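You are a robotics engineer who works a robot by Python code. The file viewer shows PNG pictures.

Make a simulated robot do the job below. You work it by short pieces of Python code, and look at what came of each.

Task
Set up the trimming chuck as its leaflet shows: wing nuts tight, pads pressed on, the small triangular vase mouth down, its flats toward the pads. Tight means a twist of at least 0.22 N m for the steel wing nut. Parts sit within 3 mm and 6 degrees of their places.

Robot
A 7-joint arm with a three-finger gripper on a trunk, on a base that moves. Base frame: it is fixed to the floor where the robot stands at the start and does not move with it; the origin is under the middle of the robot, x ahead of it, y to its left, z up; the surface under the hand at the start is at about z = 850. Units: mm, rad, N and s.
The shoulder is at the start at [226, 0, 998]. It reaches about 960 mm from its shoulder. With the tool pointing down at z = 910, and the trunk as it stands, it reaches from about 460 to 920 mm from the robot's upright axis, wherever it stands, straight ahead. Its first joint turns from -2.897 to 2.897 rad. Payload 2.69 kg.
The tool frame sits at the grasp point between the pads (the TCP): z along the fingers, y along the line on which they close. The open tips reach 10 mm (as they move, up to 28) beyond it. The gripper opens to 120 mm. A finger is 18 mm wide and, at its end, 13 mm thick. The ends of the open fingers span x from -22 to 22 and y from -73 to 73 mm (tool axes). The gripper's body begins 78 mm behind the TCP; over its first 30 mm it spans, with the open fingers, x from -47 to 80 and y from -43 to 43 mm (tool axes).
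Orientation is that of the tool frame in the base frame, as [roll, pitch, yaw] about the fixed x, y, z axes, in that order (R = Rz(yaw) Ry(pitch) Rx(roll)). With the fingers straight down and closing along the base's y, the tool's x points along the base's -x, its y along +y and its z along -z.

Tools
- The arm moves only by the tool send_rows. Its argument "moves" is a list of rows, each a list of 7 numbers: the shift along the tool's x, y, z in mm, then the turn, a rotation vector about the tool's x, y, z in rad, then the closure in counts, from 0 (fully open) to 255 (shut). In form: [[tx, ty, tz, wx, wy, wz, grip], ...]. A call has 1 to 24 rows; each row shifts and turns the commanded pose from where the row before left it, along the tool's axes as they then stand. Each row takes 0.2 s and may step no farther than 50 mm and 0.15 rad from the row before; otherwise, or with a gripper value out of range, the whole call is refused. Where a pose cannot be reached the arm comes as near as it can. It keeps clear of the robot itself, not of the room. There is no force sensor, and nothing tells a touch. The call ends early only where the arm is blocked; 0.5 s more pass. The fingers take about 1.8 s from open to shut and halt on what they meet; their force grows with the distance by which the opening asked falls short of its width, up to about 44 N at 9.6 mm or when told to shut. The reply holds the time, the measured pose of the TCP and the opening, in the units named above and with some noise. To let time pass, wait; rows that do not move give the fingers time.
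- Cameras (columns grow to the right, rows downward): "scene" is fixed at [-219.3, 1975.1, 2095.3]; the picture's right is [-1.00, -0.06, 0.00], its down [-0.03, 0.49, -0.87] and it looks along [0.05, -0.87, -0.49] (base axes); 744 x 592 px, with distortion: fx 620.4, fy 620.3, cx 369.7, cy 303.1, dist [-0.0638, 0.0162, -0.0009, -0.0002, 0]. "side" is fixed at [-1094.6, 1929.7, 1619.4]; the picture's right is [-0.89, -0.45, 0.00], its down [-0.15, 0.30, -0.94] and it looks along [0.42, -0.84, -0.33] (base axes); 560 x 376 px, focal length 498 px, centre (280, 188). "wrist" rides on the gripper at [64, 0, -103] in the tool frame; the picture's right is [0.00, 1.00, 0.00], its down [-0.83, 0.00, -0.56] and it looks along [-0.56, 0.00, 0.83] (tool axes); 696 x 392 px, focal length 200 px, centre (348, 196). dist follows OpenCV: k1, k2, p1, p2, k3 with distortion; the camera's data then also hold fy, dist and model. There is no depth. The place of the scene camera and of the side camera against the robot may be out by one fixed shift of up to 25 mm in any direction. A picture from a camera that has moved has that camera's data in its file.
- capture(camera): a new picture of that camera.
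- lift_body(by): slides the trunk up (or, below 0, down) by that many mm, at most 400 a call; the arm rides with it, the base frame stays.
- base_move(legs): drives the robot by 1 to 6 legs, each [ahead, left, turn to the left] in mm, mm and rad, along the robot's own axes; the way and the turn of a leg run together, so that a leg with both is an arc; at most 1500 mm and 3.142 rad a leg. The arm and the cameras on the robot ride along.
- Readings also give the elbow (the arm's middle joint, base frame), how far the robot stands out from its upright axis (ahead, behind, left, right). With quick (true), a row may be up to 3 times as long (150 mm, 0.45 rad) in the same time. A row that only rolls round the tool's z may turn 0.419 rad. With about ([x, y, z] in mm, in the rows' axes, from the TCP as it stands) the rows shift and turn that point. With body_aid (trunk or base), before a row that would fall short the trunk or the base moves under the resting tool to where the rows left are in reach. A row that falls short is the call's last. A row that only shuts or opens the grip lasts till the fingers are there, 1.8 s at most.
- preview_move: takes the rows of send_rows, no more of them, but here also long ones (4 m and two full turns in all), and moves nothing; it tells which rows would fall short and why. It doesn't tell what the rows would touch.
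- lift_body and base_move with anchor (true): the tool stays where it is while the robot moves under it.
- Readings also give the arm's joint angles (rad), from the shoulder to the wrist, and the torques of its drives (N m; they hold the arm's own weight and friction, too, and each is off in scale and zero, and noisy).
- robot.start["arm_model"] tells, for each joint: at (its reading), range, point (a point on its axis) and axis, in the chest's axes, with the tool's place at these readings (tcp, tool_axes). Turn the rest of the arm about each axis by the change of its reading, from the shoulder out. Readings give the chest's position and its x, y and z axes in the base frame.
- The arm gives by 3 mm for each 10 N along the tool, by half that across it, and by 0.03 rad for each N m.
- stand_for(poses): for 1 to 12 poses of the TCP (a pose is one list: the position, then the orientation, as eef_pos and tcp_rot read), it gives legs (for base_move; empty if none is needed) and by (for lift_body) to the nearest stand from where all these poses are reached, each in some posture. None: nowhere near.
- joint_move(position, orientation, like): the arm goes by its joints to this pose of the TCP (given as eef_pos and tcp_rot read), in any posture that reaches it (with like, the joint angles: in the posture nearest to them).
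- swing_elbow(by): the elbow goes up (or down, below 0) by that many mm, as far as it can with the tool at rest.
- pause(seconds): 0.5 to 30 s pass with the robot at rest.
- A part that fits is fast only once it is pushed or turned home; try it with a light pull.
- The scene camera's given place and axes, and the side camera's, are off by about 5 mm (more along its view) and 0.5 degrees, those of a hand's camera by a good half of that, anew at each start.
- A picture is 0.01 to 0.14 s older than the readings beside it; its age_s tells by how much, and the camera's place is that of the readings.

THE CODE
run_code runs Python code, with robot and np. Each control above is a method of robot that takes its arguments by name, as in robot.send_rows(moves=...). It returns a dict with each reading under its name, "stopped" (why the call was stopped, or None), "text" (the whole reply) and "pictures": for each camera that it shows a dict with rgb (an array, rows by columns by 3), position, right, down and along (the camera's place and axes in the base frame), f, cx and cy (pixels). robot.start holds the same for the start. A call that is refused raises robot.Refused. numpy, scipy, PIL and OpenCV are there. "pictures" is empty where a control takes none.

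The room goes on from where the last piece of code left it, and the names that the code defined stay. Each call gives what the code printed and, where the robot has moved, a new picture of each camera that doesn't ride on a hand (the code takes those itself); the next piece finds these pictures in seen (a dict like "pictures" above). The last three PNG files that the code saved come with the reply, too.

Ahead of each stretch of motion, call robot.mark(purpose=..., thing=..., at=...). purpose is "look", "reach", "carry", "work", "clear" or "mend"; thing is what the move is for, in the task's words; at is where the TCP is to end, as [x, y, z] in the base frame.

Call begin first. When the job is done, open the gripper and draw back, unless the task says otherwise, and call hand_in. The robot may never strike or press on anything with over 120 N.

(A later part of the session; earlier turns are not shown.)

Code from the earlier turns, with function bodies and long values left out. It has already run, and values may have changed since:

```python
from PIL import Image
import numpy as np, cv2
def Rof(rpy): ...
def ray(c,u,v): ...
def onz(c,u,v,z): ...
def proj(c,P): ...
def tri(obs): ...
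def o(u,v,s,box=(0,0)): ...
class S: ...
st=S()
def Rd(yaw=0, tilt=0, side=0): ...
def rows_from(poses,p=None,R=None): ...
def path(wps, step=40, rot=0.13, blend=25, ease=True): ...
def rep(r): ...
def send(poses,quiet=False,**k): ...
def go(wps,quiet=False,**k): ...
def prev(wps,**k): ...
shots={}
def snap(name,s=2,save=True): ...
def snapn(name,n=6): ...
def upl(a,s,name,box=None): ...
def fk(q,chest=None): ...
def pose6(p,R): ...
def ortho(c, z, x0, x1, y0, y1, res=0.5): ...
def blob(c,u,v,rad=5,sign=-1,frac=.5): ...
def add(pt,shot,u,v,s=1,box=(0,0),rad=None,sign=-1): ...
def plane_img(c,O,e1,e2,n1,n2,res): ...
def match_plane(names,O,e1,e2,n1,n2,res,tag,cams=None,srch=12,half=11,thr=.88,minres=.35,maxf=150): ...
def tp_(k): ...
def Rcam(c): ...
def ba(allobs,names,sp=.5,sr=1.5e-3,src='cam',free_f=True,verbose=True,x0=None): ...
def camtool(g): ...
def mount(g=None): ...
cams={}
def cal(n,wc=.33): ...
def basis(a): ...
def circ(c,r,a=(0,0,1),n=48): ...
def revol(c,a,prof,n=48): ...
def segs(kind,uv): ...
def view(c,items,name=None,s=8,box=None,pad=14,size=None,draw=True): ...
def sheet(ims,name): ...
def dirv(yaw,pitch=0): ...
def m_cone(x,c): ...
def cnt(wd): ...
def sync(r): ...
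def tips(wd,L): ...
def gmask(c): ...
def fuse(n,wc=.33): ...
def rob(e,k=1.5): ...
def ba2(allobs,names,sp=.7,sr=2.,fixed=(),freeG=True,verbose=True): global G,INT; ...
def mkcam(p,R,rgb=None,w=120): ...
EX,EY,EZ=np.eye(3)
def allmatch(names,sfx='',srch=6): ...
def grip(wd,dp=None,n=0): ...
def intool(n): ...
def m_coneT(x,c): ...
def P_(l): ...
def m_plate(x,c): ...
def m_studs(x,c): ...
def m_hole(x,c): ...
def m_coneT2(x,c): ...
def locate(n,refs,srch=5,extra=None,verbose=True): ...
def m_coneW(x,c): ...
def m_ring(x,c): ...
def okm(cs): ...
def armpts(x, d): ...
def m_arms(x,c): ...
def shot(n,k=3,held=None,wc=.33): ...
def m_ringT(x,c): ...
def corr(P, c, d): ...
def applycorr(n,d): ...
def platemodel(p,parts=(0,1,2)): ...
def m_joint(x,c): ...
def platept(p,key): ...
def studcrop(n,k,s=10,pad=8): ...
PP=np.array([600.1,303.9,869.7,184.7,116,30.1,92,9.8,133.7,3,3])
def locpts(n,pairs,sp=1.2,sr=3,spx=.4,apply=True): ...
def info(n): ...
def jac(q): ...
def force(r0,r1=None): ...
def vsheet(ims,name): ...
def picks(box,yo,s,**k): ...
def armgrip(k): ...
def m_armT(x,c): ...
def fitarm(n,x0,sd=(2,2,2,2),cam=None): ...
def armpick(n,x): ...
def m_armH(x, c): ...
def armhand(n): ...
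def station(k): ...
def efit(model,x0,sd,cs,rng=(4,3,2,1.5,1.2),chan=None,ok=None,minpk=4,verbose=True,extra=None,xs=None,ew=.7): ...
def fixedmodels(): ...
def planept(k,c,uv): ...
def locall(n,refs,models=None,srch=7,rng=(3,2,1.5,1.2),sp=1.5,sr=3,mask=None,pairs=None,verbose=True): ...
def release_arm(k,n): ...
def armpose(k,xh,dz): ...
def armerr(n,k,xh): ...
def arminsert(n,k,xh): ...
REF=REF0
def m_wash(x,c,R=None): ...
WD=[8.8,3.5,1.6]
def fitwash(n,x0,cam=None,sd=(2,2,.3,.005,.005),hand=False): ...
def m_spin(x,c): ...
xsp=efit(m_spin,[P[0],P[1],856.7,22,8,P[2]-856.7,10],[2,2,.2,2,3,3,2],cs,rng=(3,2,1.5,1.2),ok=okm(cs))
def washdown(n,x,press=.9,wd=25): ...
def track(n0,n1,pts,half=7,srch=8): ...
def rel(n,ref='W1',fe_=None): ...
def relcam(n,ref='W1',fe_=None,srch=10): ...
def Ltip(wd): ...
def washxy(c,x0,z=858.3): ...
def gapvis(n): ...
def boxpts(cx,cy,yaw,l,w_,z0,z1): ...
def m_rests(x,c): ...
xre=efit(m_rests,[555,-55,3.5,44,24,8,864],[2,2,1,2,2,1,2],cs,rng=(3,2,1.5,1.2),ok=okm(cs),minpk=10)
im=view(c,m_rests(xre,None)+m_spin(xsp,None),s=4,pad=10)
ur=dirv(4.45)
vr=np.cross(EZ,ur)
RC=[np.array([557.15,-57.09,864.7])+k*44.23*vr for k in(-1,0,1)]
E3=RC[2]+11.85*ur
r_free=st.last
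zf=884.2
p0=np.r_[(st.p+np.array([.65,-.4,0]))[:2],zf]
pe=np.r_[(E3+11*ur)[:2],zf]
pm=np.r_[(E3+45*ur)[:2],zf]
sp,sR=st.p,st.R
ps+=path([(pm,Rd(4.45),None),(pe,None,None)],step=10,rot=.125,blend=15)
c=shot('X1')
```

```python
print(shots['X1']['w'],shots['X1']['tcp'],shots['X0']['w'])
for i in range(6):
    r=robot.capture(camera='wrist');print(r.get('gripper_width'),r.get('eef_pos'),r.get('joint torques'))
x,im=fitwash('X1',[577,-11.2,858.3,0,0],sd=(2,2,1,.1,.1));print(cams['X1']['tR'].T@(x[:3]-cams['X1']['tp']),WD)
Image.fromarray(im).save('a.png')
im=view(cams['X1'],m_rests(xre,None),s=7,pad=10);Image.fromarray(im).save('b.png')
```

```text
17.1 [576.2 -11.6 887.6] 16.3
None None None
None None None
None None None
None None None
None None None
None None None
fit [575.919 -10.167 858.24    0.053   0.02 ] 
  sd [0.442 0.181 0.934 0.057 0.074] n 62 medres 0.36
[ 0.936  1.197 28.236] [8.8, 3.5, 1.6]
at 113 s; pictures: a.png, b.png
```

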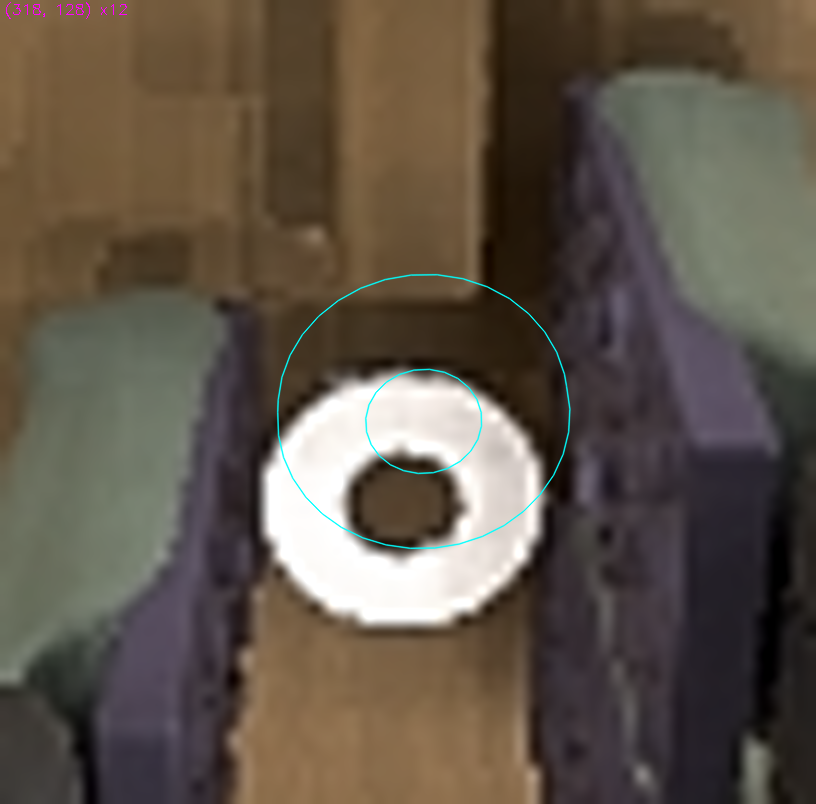

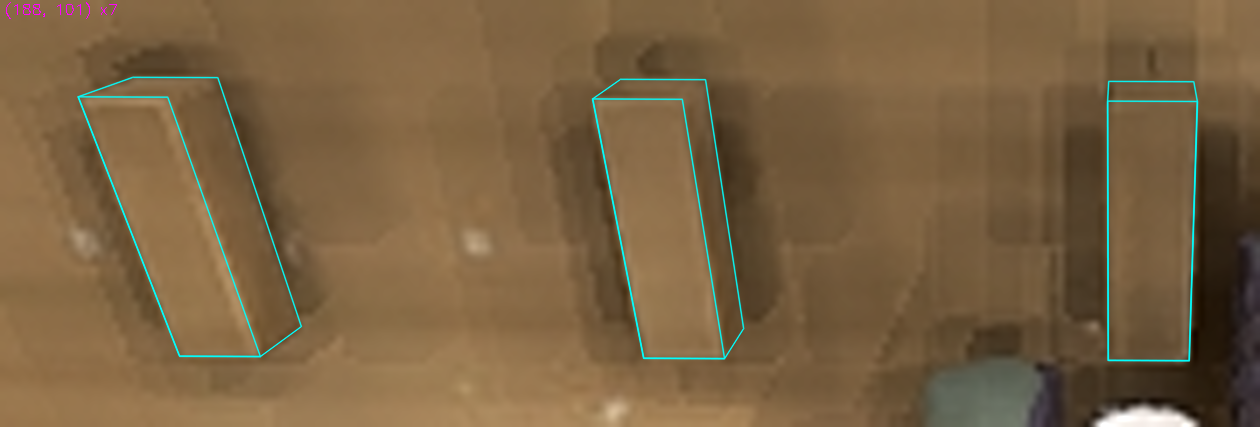

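```python
c=cams['X1'];q=onz(c,351.1,169.5,858.3);print(q)
x,im=fitwash('X1',[*q,0,0],sd=(2,2,.3,.005,.005));print(c['tR'].T@(x[:3]-c['tp']))
print('along,across from end',(x[:3]-E3)@ur,(x[:3]-E3)@vr)
Image.fromarray(im).save('a.png')
print(force(r_free))
for n in ['W%d'%i for i in range(1,22)]:
    print(n,shots[n]['w'],shots[n]['cp'].round(1),shots[n]['tcp'])
```

```text
[581.432 -10.91  858.3  ]
fit [581.514 -11.021 858.187   0.001   0.   ] 
  sd [0.194 0.116 0.295 0.005 0.005] n 89 medres 0.22
[-4.577 -0.08  28.294]
along,across from end 16.015133683419855 -0.19040049809538337
  force on hand [1.1 0.3 7.3] dtq [-0.13 -3.34  2.16  0.85 -0.29  0.06 -0.01]
[1.061 0.303 7.313]
W1 26.1 [713.4 -35.3 882.9] [712.2 -33.1 886.2]
W2 12.8 [713.4 -35.3 883.9] [712.9 -35.4 888.2]
W3 12.8 [711.4 -32.3 913.9] [710.1 -31.7 915. ]
W4 24.4 [714.2 -35.2 885.2] [712.7 -33.7 885.8]
W5 15.4 [714.2 -35.2 885.2] [712.5 -34.1 886.1]
W6 15.4 [714.2 -35.2 893.2] [713.8 -35.9 892.5]
W7 22.3 [713.8 -33.  883.3] [714.5 -31.1 884.9]
W8 9.3 [713.8 -33.  883.3] [712.9 -33.  887.4]
W9 0.8 [713.8 -33.  883.3] [714.5 -33.4 885.8]
W10 5.7 [713.8 -33.  894.3] [714.  -33.4 894.8]
W11 21.4 [714.1 -34.3 883.5] [715.4 -33.3 886.7]
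W12 15.5 [714.1 -34.3 883.5] [714.  -34.3 885.5]
W13 15.5 [714.1 -34.3 892.5] [713.2 -33.6 892.8]
W14 20.4 [715.4 -35.1 883.7] [713.8 -34.8 886.3]
W15 16.7 [715.4 -35.1 883.7] [713.5 -35.  886.1]
W16 16.7 [715.4 -35.1 883.7] [713.5 -35.  886.1]
W17 16.7 [715.4 -35.1 883.7] [713.5 -35.  886.1]
W18 16.4 [715.4 -35.1 891.7] [715.7 -34.2 890.3]
W19 20.5 [714.8 -34.5 884.6] [715.4 -34.3 886.5]
W20 16.8 [714.8 -34.  883.9] [714.5 -33.7 885.4]
W21 16.3 [714.8 -34.  891.4] [713.9 -32.7 891.4]
at 113 s; pictures: a.png
```

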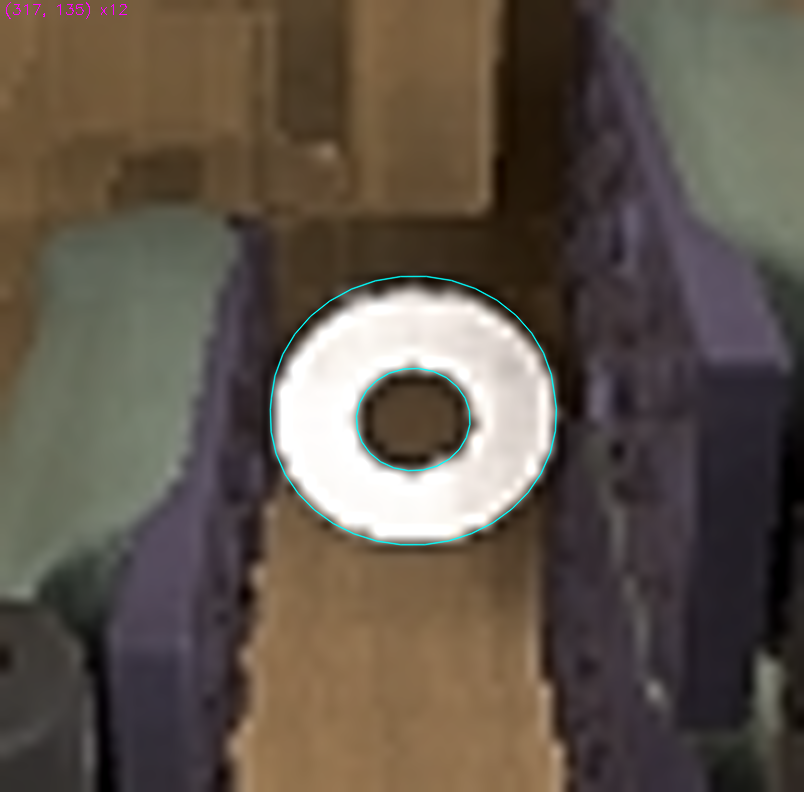

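```python
robot.mark(purpose='mend',thing='washer',at=[float(v) for v in st.p+[0,0,7]])
r=go([(st.p+[0,0,7],None,None)],step=3.5)
c=shot('X2');locall('X2',[],models=m_rests(xre,None))
upl(c['rgb'],10,'b.png',(280,90,420,220))
x2,im=fitwash('X2',x,sd=(2,2,.3,.005,.005));print(c['tR'].T@(x2[:3]-c['tp']))
```

```text
t 114.1 pos [577.1, -8.5, 891.5] err [0.601 2.72  0.3  ] rot err [-4.  2. -1.] w 17.1 stop None
   q [-1.14, 1.77, 1.271, 2.25, 1.223, 1.67, 1.906] tq [0.78, 10.32, -7.99, -5.09, 0.02, 0.34, -0.12] elbow [401.6, 302.3, 1080.3]
matches 0 pts-only d [0. 0. 0. 0. 0. 0.] joint d [ 0.32 -0.87  0.23 -0.38 -0.05 -0.36] med None
X2 tp [577.   -10.36 891.59] vs cmd [0.5  0.86 0.39] [-3.1  0.9 -0.2] vs tcp [-0.1 -1.9  0.1] vs cam [ 0.6 -1.6  0.2]
fit [584.23   -9.737 858.191   0.001   0.   ] 
  sd [0.182 0.1   0.292 0.005 0.005] n 93 medres 0.17
[-7.294  0.161 33.39 ]
at 114 s; pictures: scene, side, b.png
```

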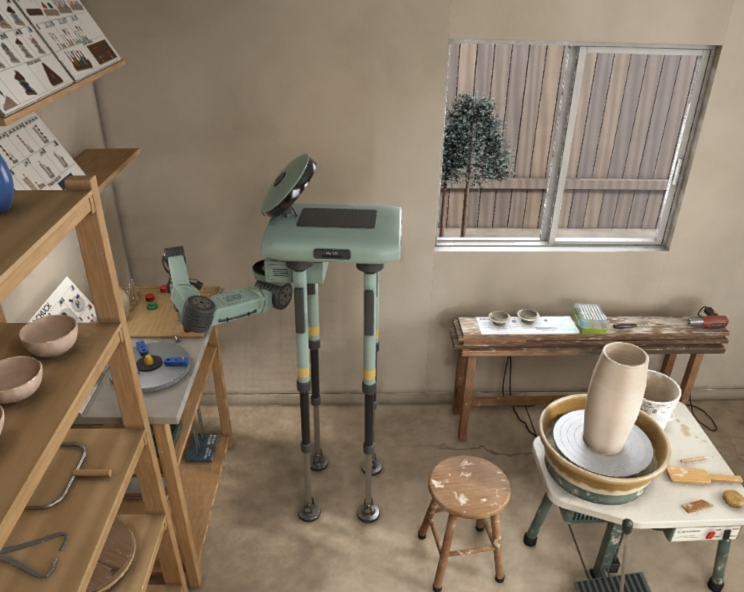

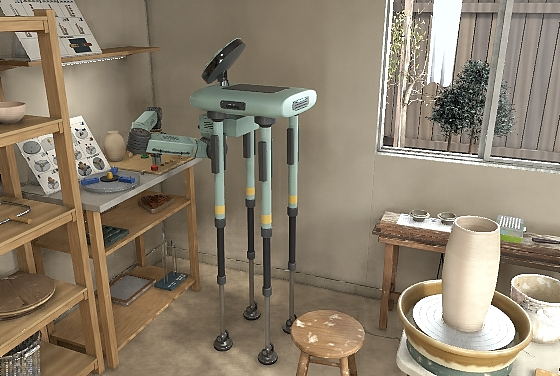

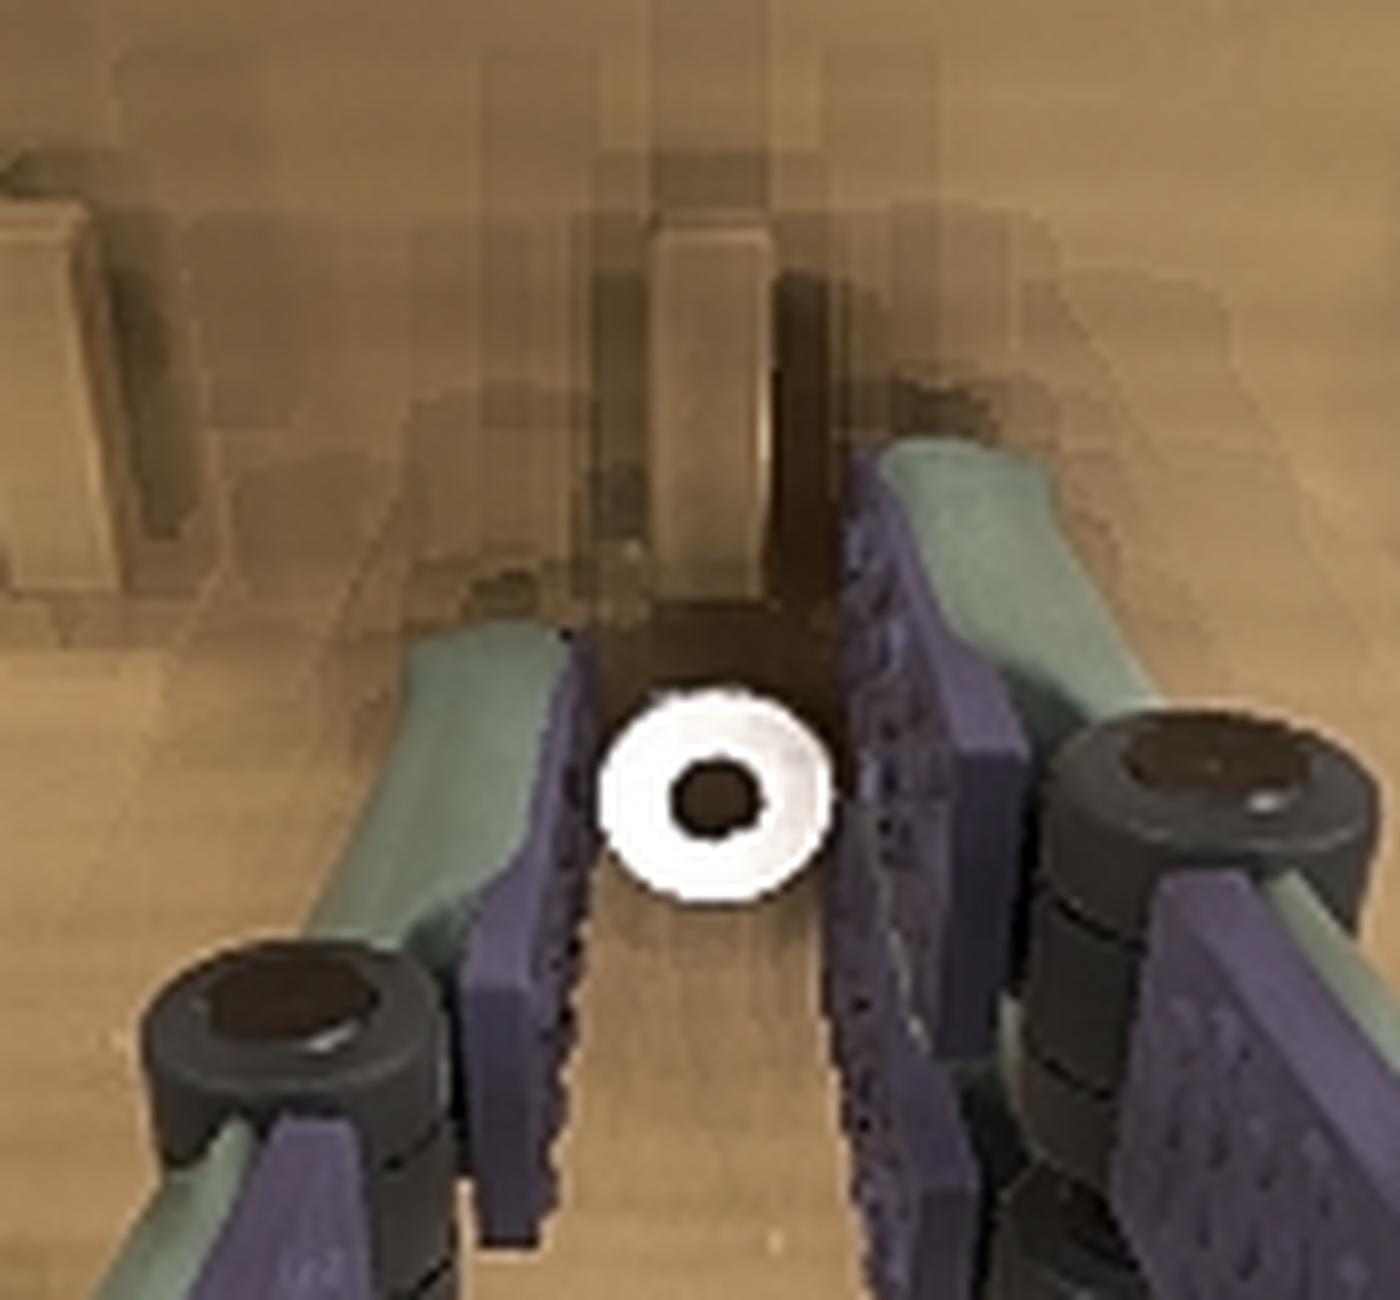

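```python
def inhand(n,x0,sd=(1.5,1.5,.4,.03,.03)):
    return fitwash(n,x0,cam=intool(n),sd=sd,hand=True)
h1,im1=inhand('X1',[-4.58,-.08,28.29,0,0]);h2,im2=inhand('X2',[-4.58,-.08,28.29,0,0])
HW=h2[:3].copy()
ST={k:platept(PP,k+'st') for k in 'ABC'};print(ST)
def washpose(k,yaw,dz,hw=None):
    hw=HW if hw is None else hw
    R=Rd(yaw);return ST[k]+[0,0,dz+1.6]-R@hw,R
pB,RB=washpose('B',45,24)
wps=[(st.p+[5,8,45],None,None),(pB+[-10,-25,8],RB,None),(pB,RB,None)]
prev(wps,step=25)
robot.mark(purpose='carry',thing='washer',at=[float(v) for v in washpose('B',45,-10)[0]])
r=go(wps,step=25,rot=.1)
c=shot('X3',held=revol(HW,EZ,[(-1,10),(3,10)],16));locall('X3',REF)
h3,im3=inhand('X3',h2)
upl(c['rgb'],2.5,'a.png')
def m_stud(k): return [('hull',revol(ST[k],EZ,[(0,2.1),(-.9,3),(-12.1,3)],24))]
view(c,m_stud('B')+[('pts',ST['B'][None])],'b.png',s=12,pad=35)
```

```text
fit [-4.723 -0.073 28.471 -0.028 -0.   ] 
  sd [0.233 0.116 0.389 0.025 0.028] n 93 medres 0.21
fit [-4.724 -0.039 28.498 -0.033  0.003] 
  sd [0.232 0.11  0.388 0.024 0.027] n 92 medres 0.2
{'A': array([484.479, 294.394, 899.806]), 'B': array([666.143, 208.522, 899.806]), 'C': array([649.678, 408.783, 899.806])}
every row is in reach
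t 116.9 pos [660.9, 207.2, 953.5] err [-1.875  1.99  -0.404] rot err [-5.  5. -7.] w 16.9 stop None
   q [-1.349, 1.82, 1.288, 1.737, 1.264, 1.801, 1.902] tq [0.43, 15.01, -9.08, -4.36, -0.04, 0.22, -0.2] elbow [334.4, 329.3, 1096.2]
matches 38 pts-only d [ 0.17 -0.53 -0.44 -2.14 -0.04  0.15] joint d [ 0.14 -0.99 -0.16 -2.05  2.36  2.89] med 0.27
X3 tp [661.89 205.47 953.33] vs cmd [-0.89  0.26 -0.57] [-6.2  5.9 -0.7] vs tcp [ 1.  -1.7 -0.2] vs cam [ 0.3 -1.5  0.3]
fit [-5.345 -0.045 28.608 -0.062  0.008] 
  sd [0.224 0.124 0.388 0.025 0.027] n 85 medres 0.24
at 117 s; pictures: scene, side, a.png, b.png
```

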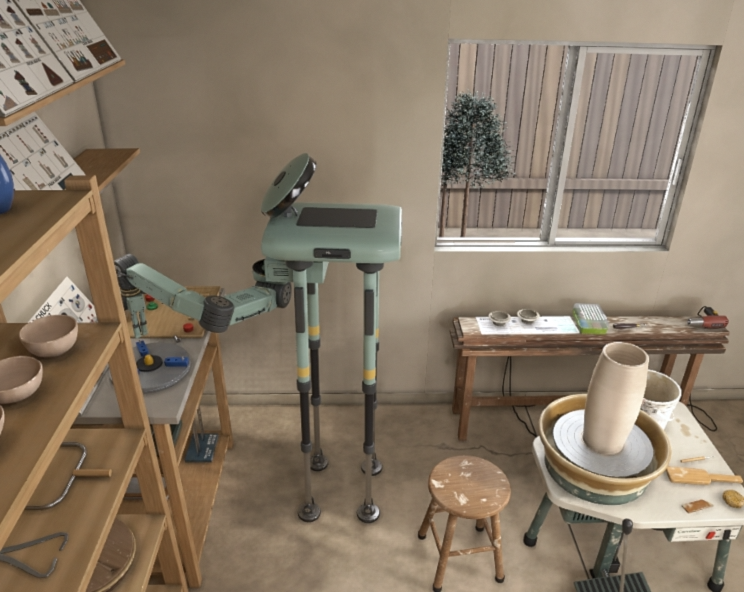

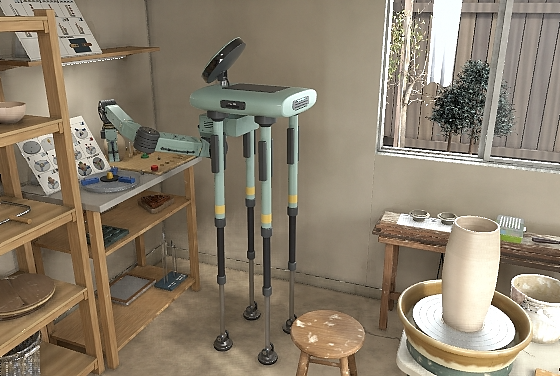

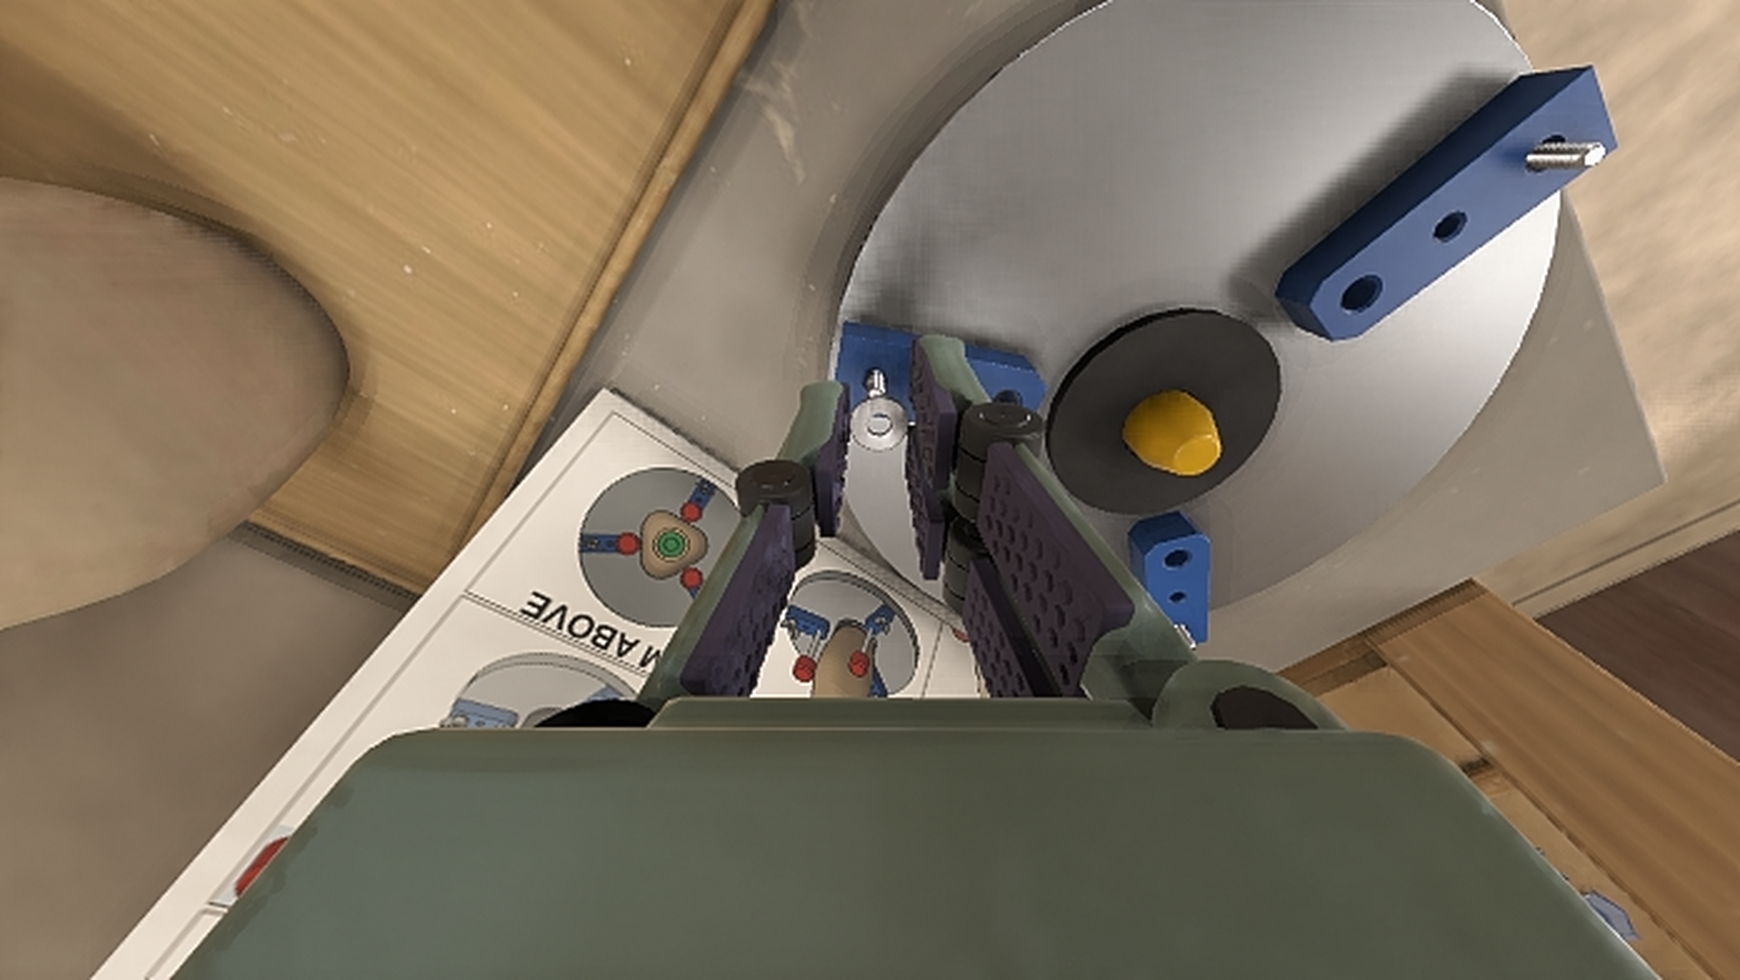

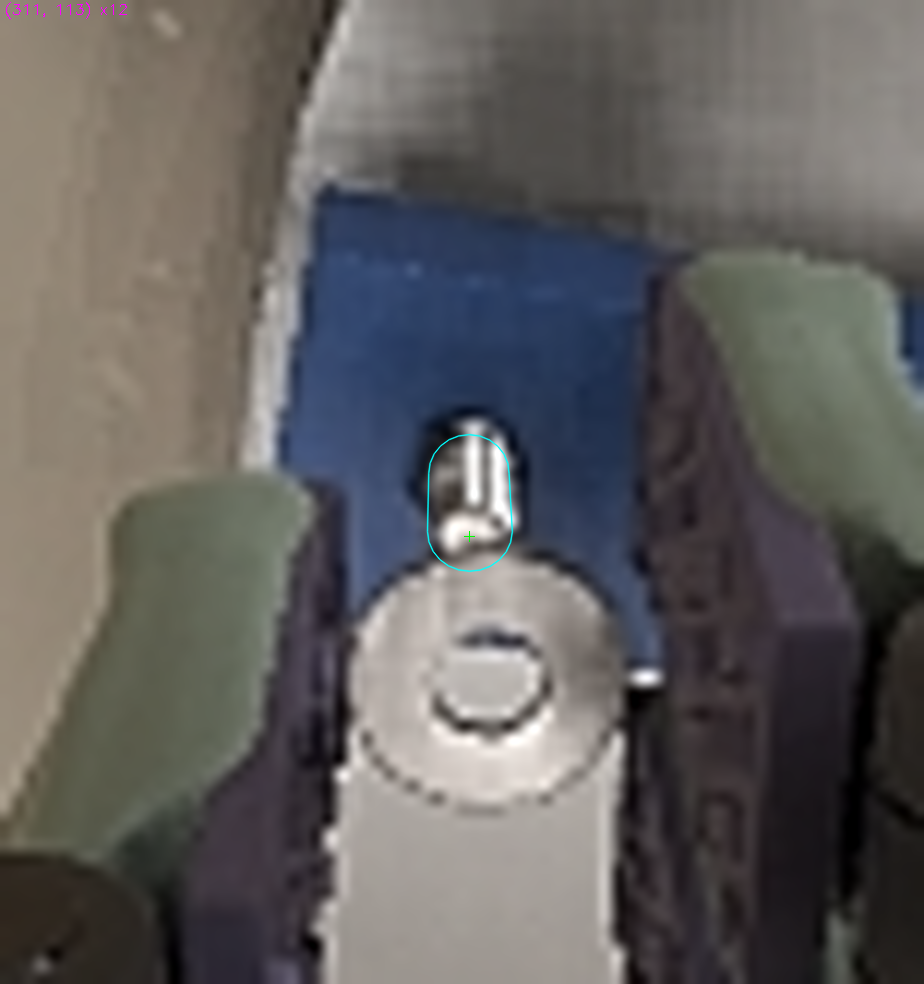

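```python
HW=np.array([-4.7,-.05,28.4])
def wash_err(n,k,hw=None):
    hw=HW if hw is None else hw
    c=cams[n];pw=c['tp']+c['tR']@hw;e=pw-ST[k]-[0,0,1.6];print('washer bottom rel stud top',e.round(2),'tool',(c['tR'].T@e).round(2));return e
e=wash_err('X3','B')
r=go([(st.p-e+[0,0,2.5],None,None)],step=10)
c=shot('X4',held=revol(HW,EZ,[(-1,10),(3,10)],16));locall('X4',REF)
e=wash_err('X4','B')
def wmodel(c,hw=None):
    hw=HW if hw is None else hw
    pw=c['tp']+c['tR']@hw;ax=-c['tR'][:,2]
    return [('loop',circ(pw,3.5,ax,24)),('loop',circ(pw,8.9,ax,36))]
a=view(c,m_stud('B')+wmodel(c),s=16,pad=14);b=view(c,m_stud('B')+wmodel(c),s=16,pad=14,draw=False)
Image.fromarray(np.hstack([a,b])).save('b.png')
```

```text
washer bottom rel stud top [-1.06  0.06 23.48] tool [  0.91   0.79 -23.48]
t 118.1 pos [663.5, 206.2, 931.8] err [-0.338  1.05  -1.12 ] rot err [-3.  4. -5.] w 16.3 stop None
   q [-1.351, 1.792, 1.318, 1.758, 1.297, 1.773, 1.897] tq [0.54, 14.57, -9.51, -3.78, -0.04, 0.22, -0.17] elbow [335.4, 331.1, 1087.8]
matches 32 pts-only d [ 0.82 -0.16  0.   -1.16  0.55  0.38] joint d [ 0.74 -0.42  0.18 -1.66  2.38  2.22] med 0.29
X4 tp [664.32 205.63 932.14] vs cmd [ 0.48  0.48 -0.78] [-4.4  5.6 -1.3] vs tcp [ 0.8 -0.6  0.3] vs cam [ 0.9 -1.2  1. ]
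washer bottom rel stud top [1.38 0.27 2.31] tool [-1.15 -0.78 -2.31]
at 118 s; pictures: scene, side, b.png
```

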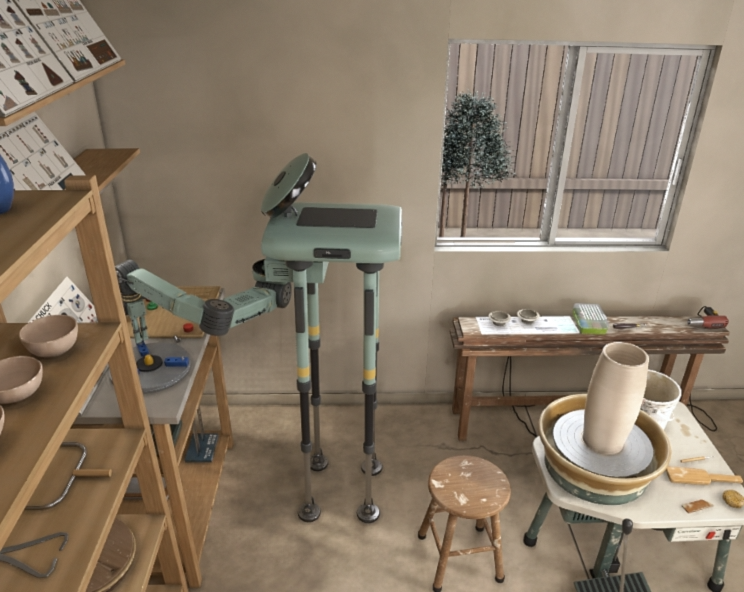

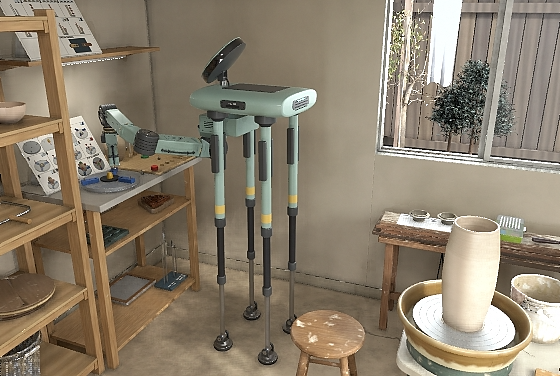

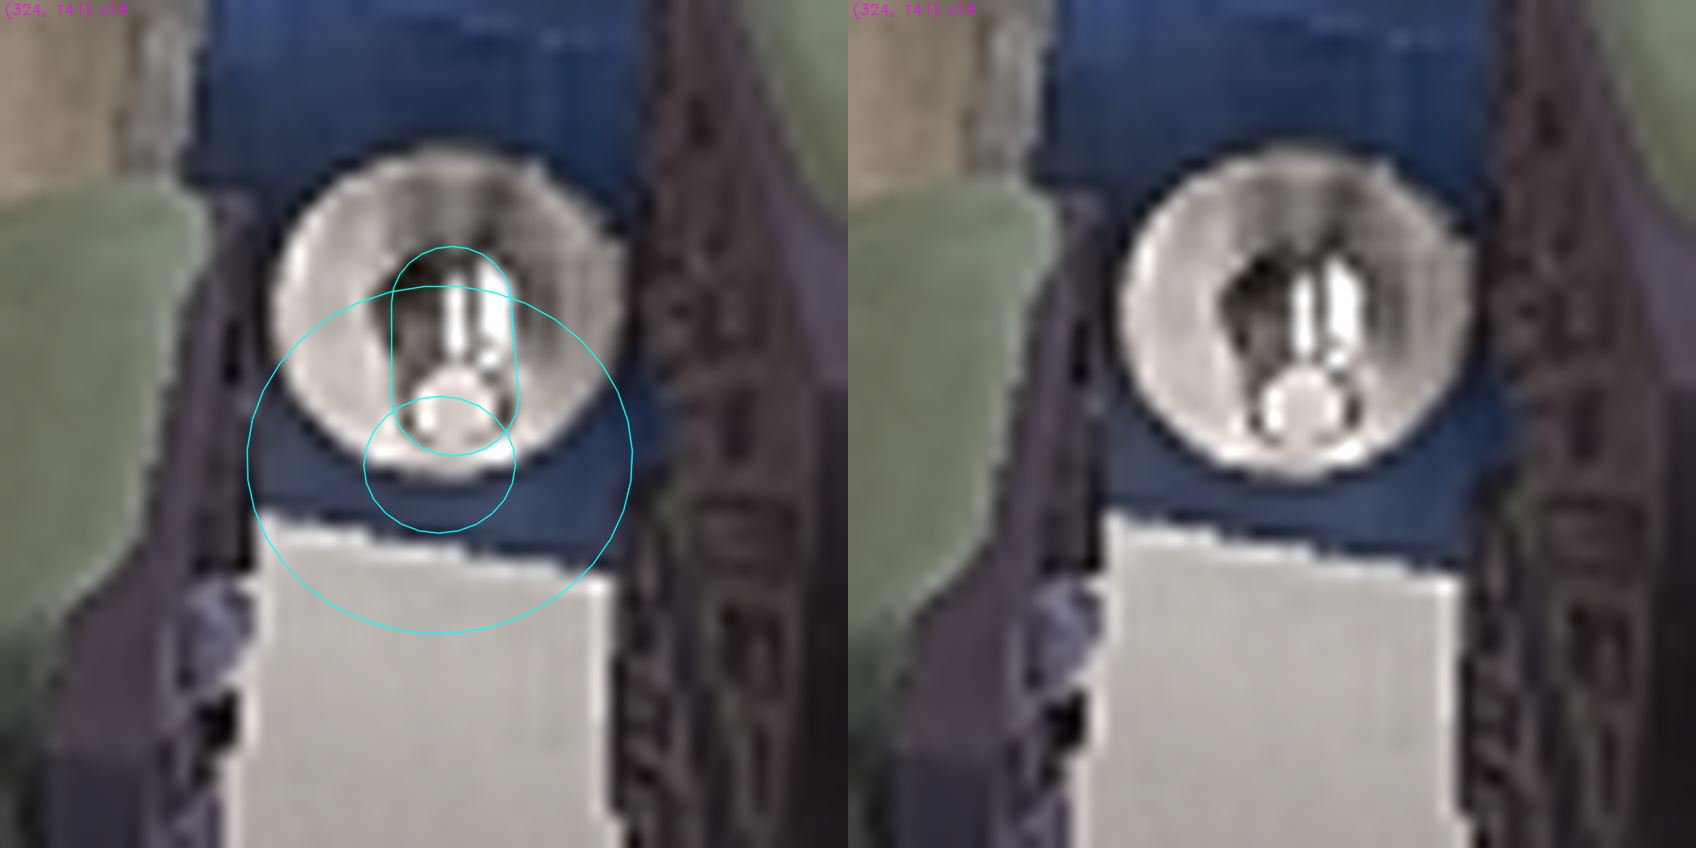

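```python
c=cams['X4'];c['held']=None
x,im=fitwash('X4',[*ST['B'][:2],889.3,0,0],sd=(1,1,1,.1,.1));print(x[:3]-ST['B'])
tiles=[]
for n,cc in cams.items():
    P=np.array([502.5,-245.7,855.7]);d=(P-cc['position'])@cc['along']
    if d<20: continue
    u=proj(cc,P)
    if 8<u[0]<688 and 8<u[1]<384 and gmask({**cc,'held':None})[int(u[1]),int(u[0])]:
        print(n,u.round(),round(d),cc['position'].round())
        tiles.append((d,n,u))
tiles.sort(key=lambda t:t[0])
ims=[]
for d,n,u in tiles[:12]:
    a=np.pad(cams[n]['rgb'],((24,24),(24,24),(0,0)))[int(u[1]):int(u[1])+48,int(u[0]):int(u[0])+48]
    a=cv2.resize(a,None,fx=10,fy=10,interpolation=cv2.INTER_CUBIC);cv2.putText(a,n,(4,20),0,.7,(255,0,255),2);ims.append(a)
while len(ims)%4: ims.append(np.zeros_like(ims[0]))
Image.fromarray(np.vstack([np.hstack(ims[i:i+4]) for i in range(0,len(ims),4)])).save('a.png')
```

```text
fit [666.697 208.772 888.996   0.08    0.096] 
  sd [0.27  0.281 0.855 0.046 0.043] n 85 medres 0.15
[  0.554   0.249 -10.81 ]
w0 [114.  54.] 264 [ 509.   64. 1178.]
A3 [464.  10.] 203 [ 513.  -43. 1077.]
C5 [637.  88.] 347 [ 523.  368. 1024.]
C6 [653.  76.] 328 [ 524.  365. 1005.]
C7 [654.  74.] 327 [ 522.  367. 1002.]
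C8 [657.  71.] 323 [521. 366. 995.]
C9 [658.  72.] 323 [521. 367. 995.]
M1 [407. 204.] 219 [ 628. -173. 1032.]
M2 [419. 230.] 185 [ 628. -172.  992.]
B1 [562. 274.] 221 [688.  -2. 992.]
B7 [572.  92.] 144 [ 665. -251. 1017.]
B8 [608.  94.] 123 [ 663. -248.  992.]
at 118 s; pictures: a.png
```

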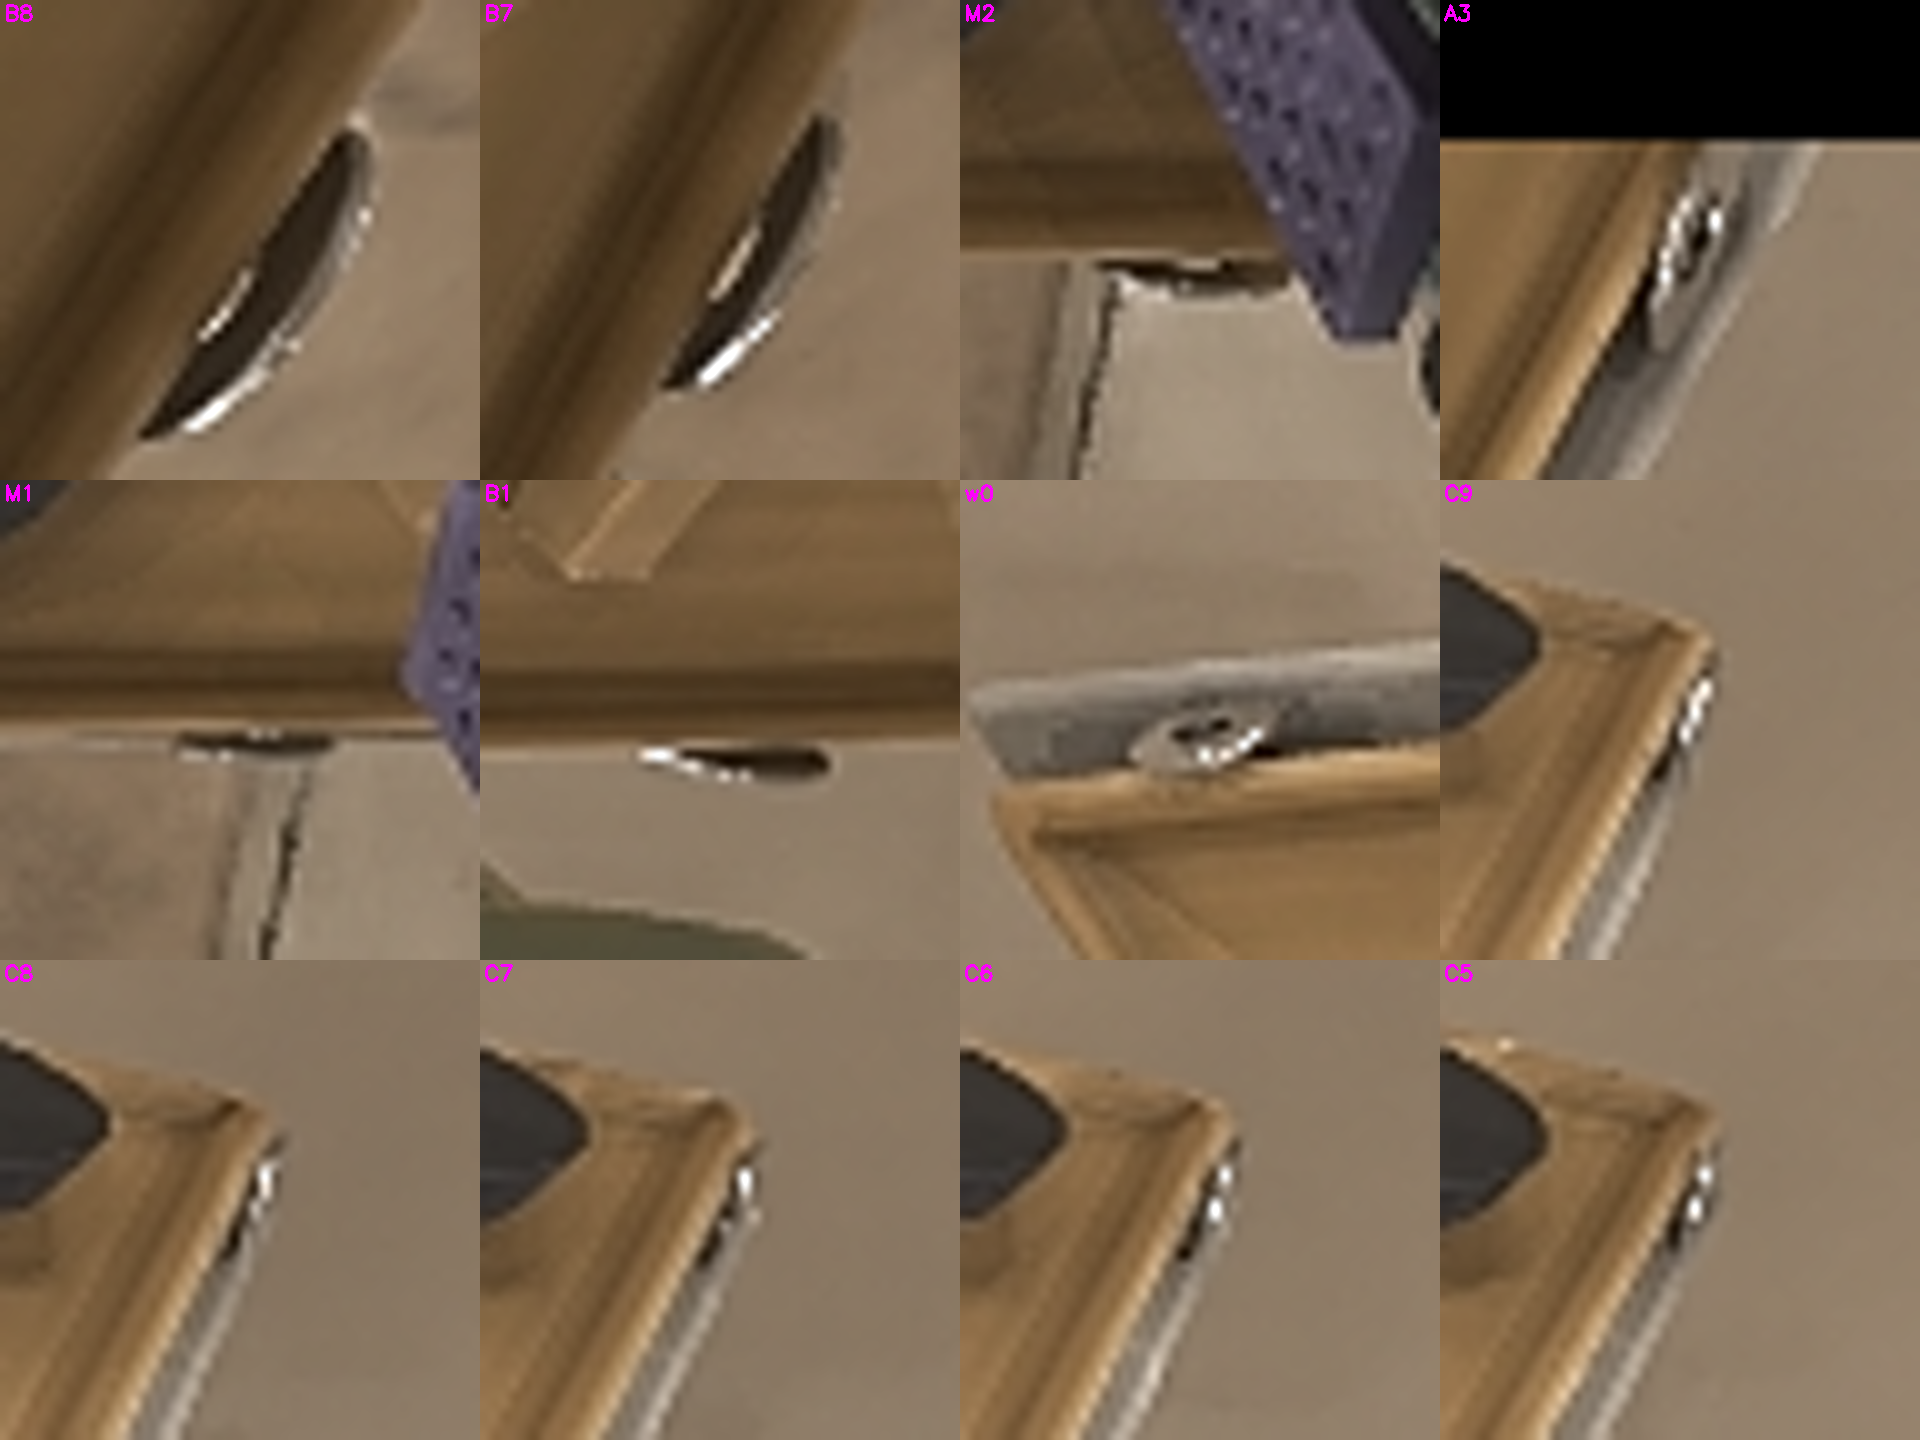

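```python
placed_w={'B':1}
NS=['B8','B7','A3','w0','B1','M1','M2','C5','C7']
def m_rim(x,c):
    p=np.array([x[0],-245.7,x[1]]);v=np.cross(EZ,dirv(x[2]))
    return [('line',np.array([p+v*t for t in np.linspace(-15,120,10)]))]
def tiles_(ns,model,P,half=24,s=10,name='a.png',draw=True):
    ims=[]
    for n in ns:
        c=cams[n];u=proj(c,P).round().astype(int)
        cc=dict(c);cc['rgb']=np.pad(c['rgb'],((half,half),(half,half),(0,0)));cc['cx']=c['cx']+half;cc['cy']=c['cy']+half
        a=view(cc,model,s=s,box=(u[0],u[1],u[0]+2*half,u[1]+2*half),draw=draw);cv2.putText(a,n,(4,40),0,.7,(255,0,255),2);ims.append(a)
    k=max(1,1960//(2*half*s))
    k=min(k,len(ims))
    while len(ims)%k: ims.append(np.zeros_like(ims[0]))
    Image.fromarray(np.vstack([np.hstack(ims[i:i+k]) for i in range(0,len(ims),k)])).save(name)
def m_lean(x,c=None):
    # x: centre xyz, azimuth of upper normal (deg), tilt from horizontal (deg)
    a=dirv(x[3])*np.sin(np.radians(x[4]))+EZ*np.cos(np.radians(x[4]))
    L=[('hull',revol(x[:3],a,[(.8,8.9),(-.8,8.9)],36))]
    sg=1 if c is None or (c['position']-x[:3])@a>0 else -1
    return L+[('loop',circ(x[:3]+a*.8*sg,3.4,a,24))]
x0=np.array([503.5,-245.7,858,184.45,60])
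tiles_(NS[:8],m_lean(x0)+m_rim([506,861.5,4.45],None),x0[:3])
```

```text
at 118 s; pictures: a.png
```

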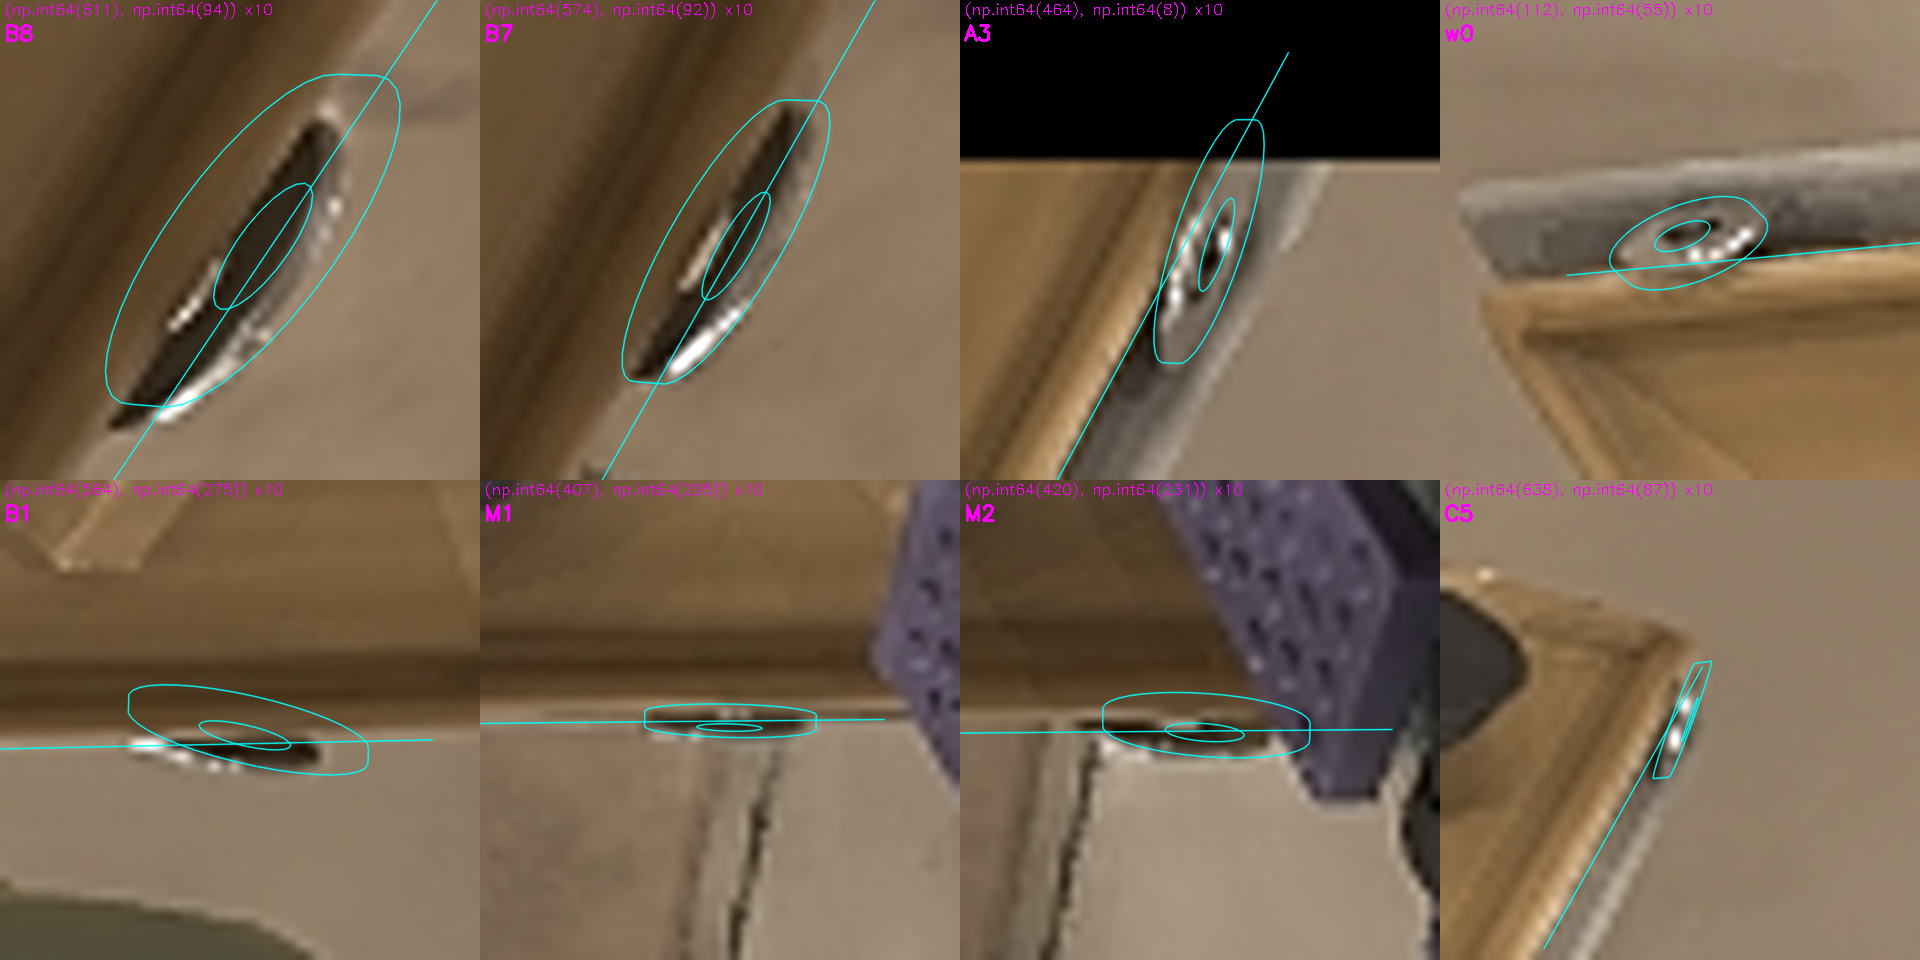

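```python
def m_rim(x,c):
    p=np.array([x[0],-245.7,x[1]]);v=np.cross(EZ,dirv(x[2]))
    return [('line',np.array([p+v*t for t in np.linspace(14,150,10)]))]
cs=[cams[n] for n in ['B8','B7','B1','M1','M2','w0','A3','C5']]
gm=[gmask(c) for c in cs]
xr=efit(m_rim,[507,860.5,4.45],[3,3,1],cs,chan=[1,0,-1],rng=(3,2,1.5),ok=lambda ci,mi,q:gm[ci][int(q[1]),int(q[0])]>0)
def okl(ci,mi,q):
    c=cs[ci]
    if not gm[ci][int(q[1]),int(q[0])]: return False
    if c['position'][0]<540: return True
    P=onz(c,q[0],q[1],xr[1]);return (P-[xr[0],-245.7,xr[1]])@dirv(xr[2])<-.6
xl=efit(m_lean,[503.2,-245.3,858,184.45,65],[2,2,2,4,10],cs[:7],rng=(2,1.5,1.2),ok=okl,minpk=6)
tiles_(NS[:8],m_lean(xl)+m_rim(xr,None),xl[:3])
for n,uv in [('w0',[(112-24+30,55-24+15.8),(112-24+5,55-24+18.5),(112-24+47,55-24+14)]),('A3',[(464-24+33,8-24+24),(464-24+20.5,8-24+46)])]:
    print(n,[onz(cams[n],u,v,850).round(1) for u,v in uv])
```

```text
fit [506.072 860.169   4.628] 
  sd [0.104 0.102 0.063] n 627 medres 0.19
fit [ 502.729 -246.172  855.944  189.31    62.851] 
  sd [0.151 0.172 0.216 0.79  0.93 ] n 224 medres 0.28
w0 [array([ 494.7, -240.4,  850. ]), array([ 497.8, -275.5,  850. ]), array([ 492.7, -216.9,  850. ])]
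A3 [array([ 495.6, -257.9,  850. ]), array([ 494.2, -233.8,  850. ])]
at 118 s; pictures: a.png
```

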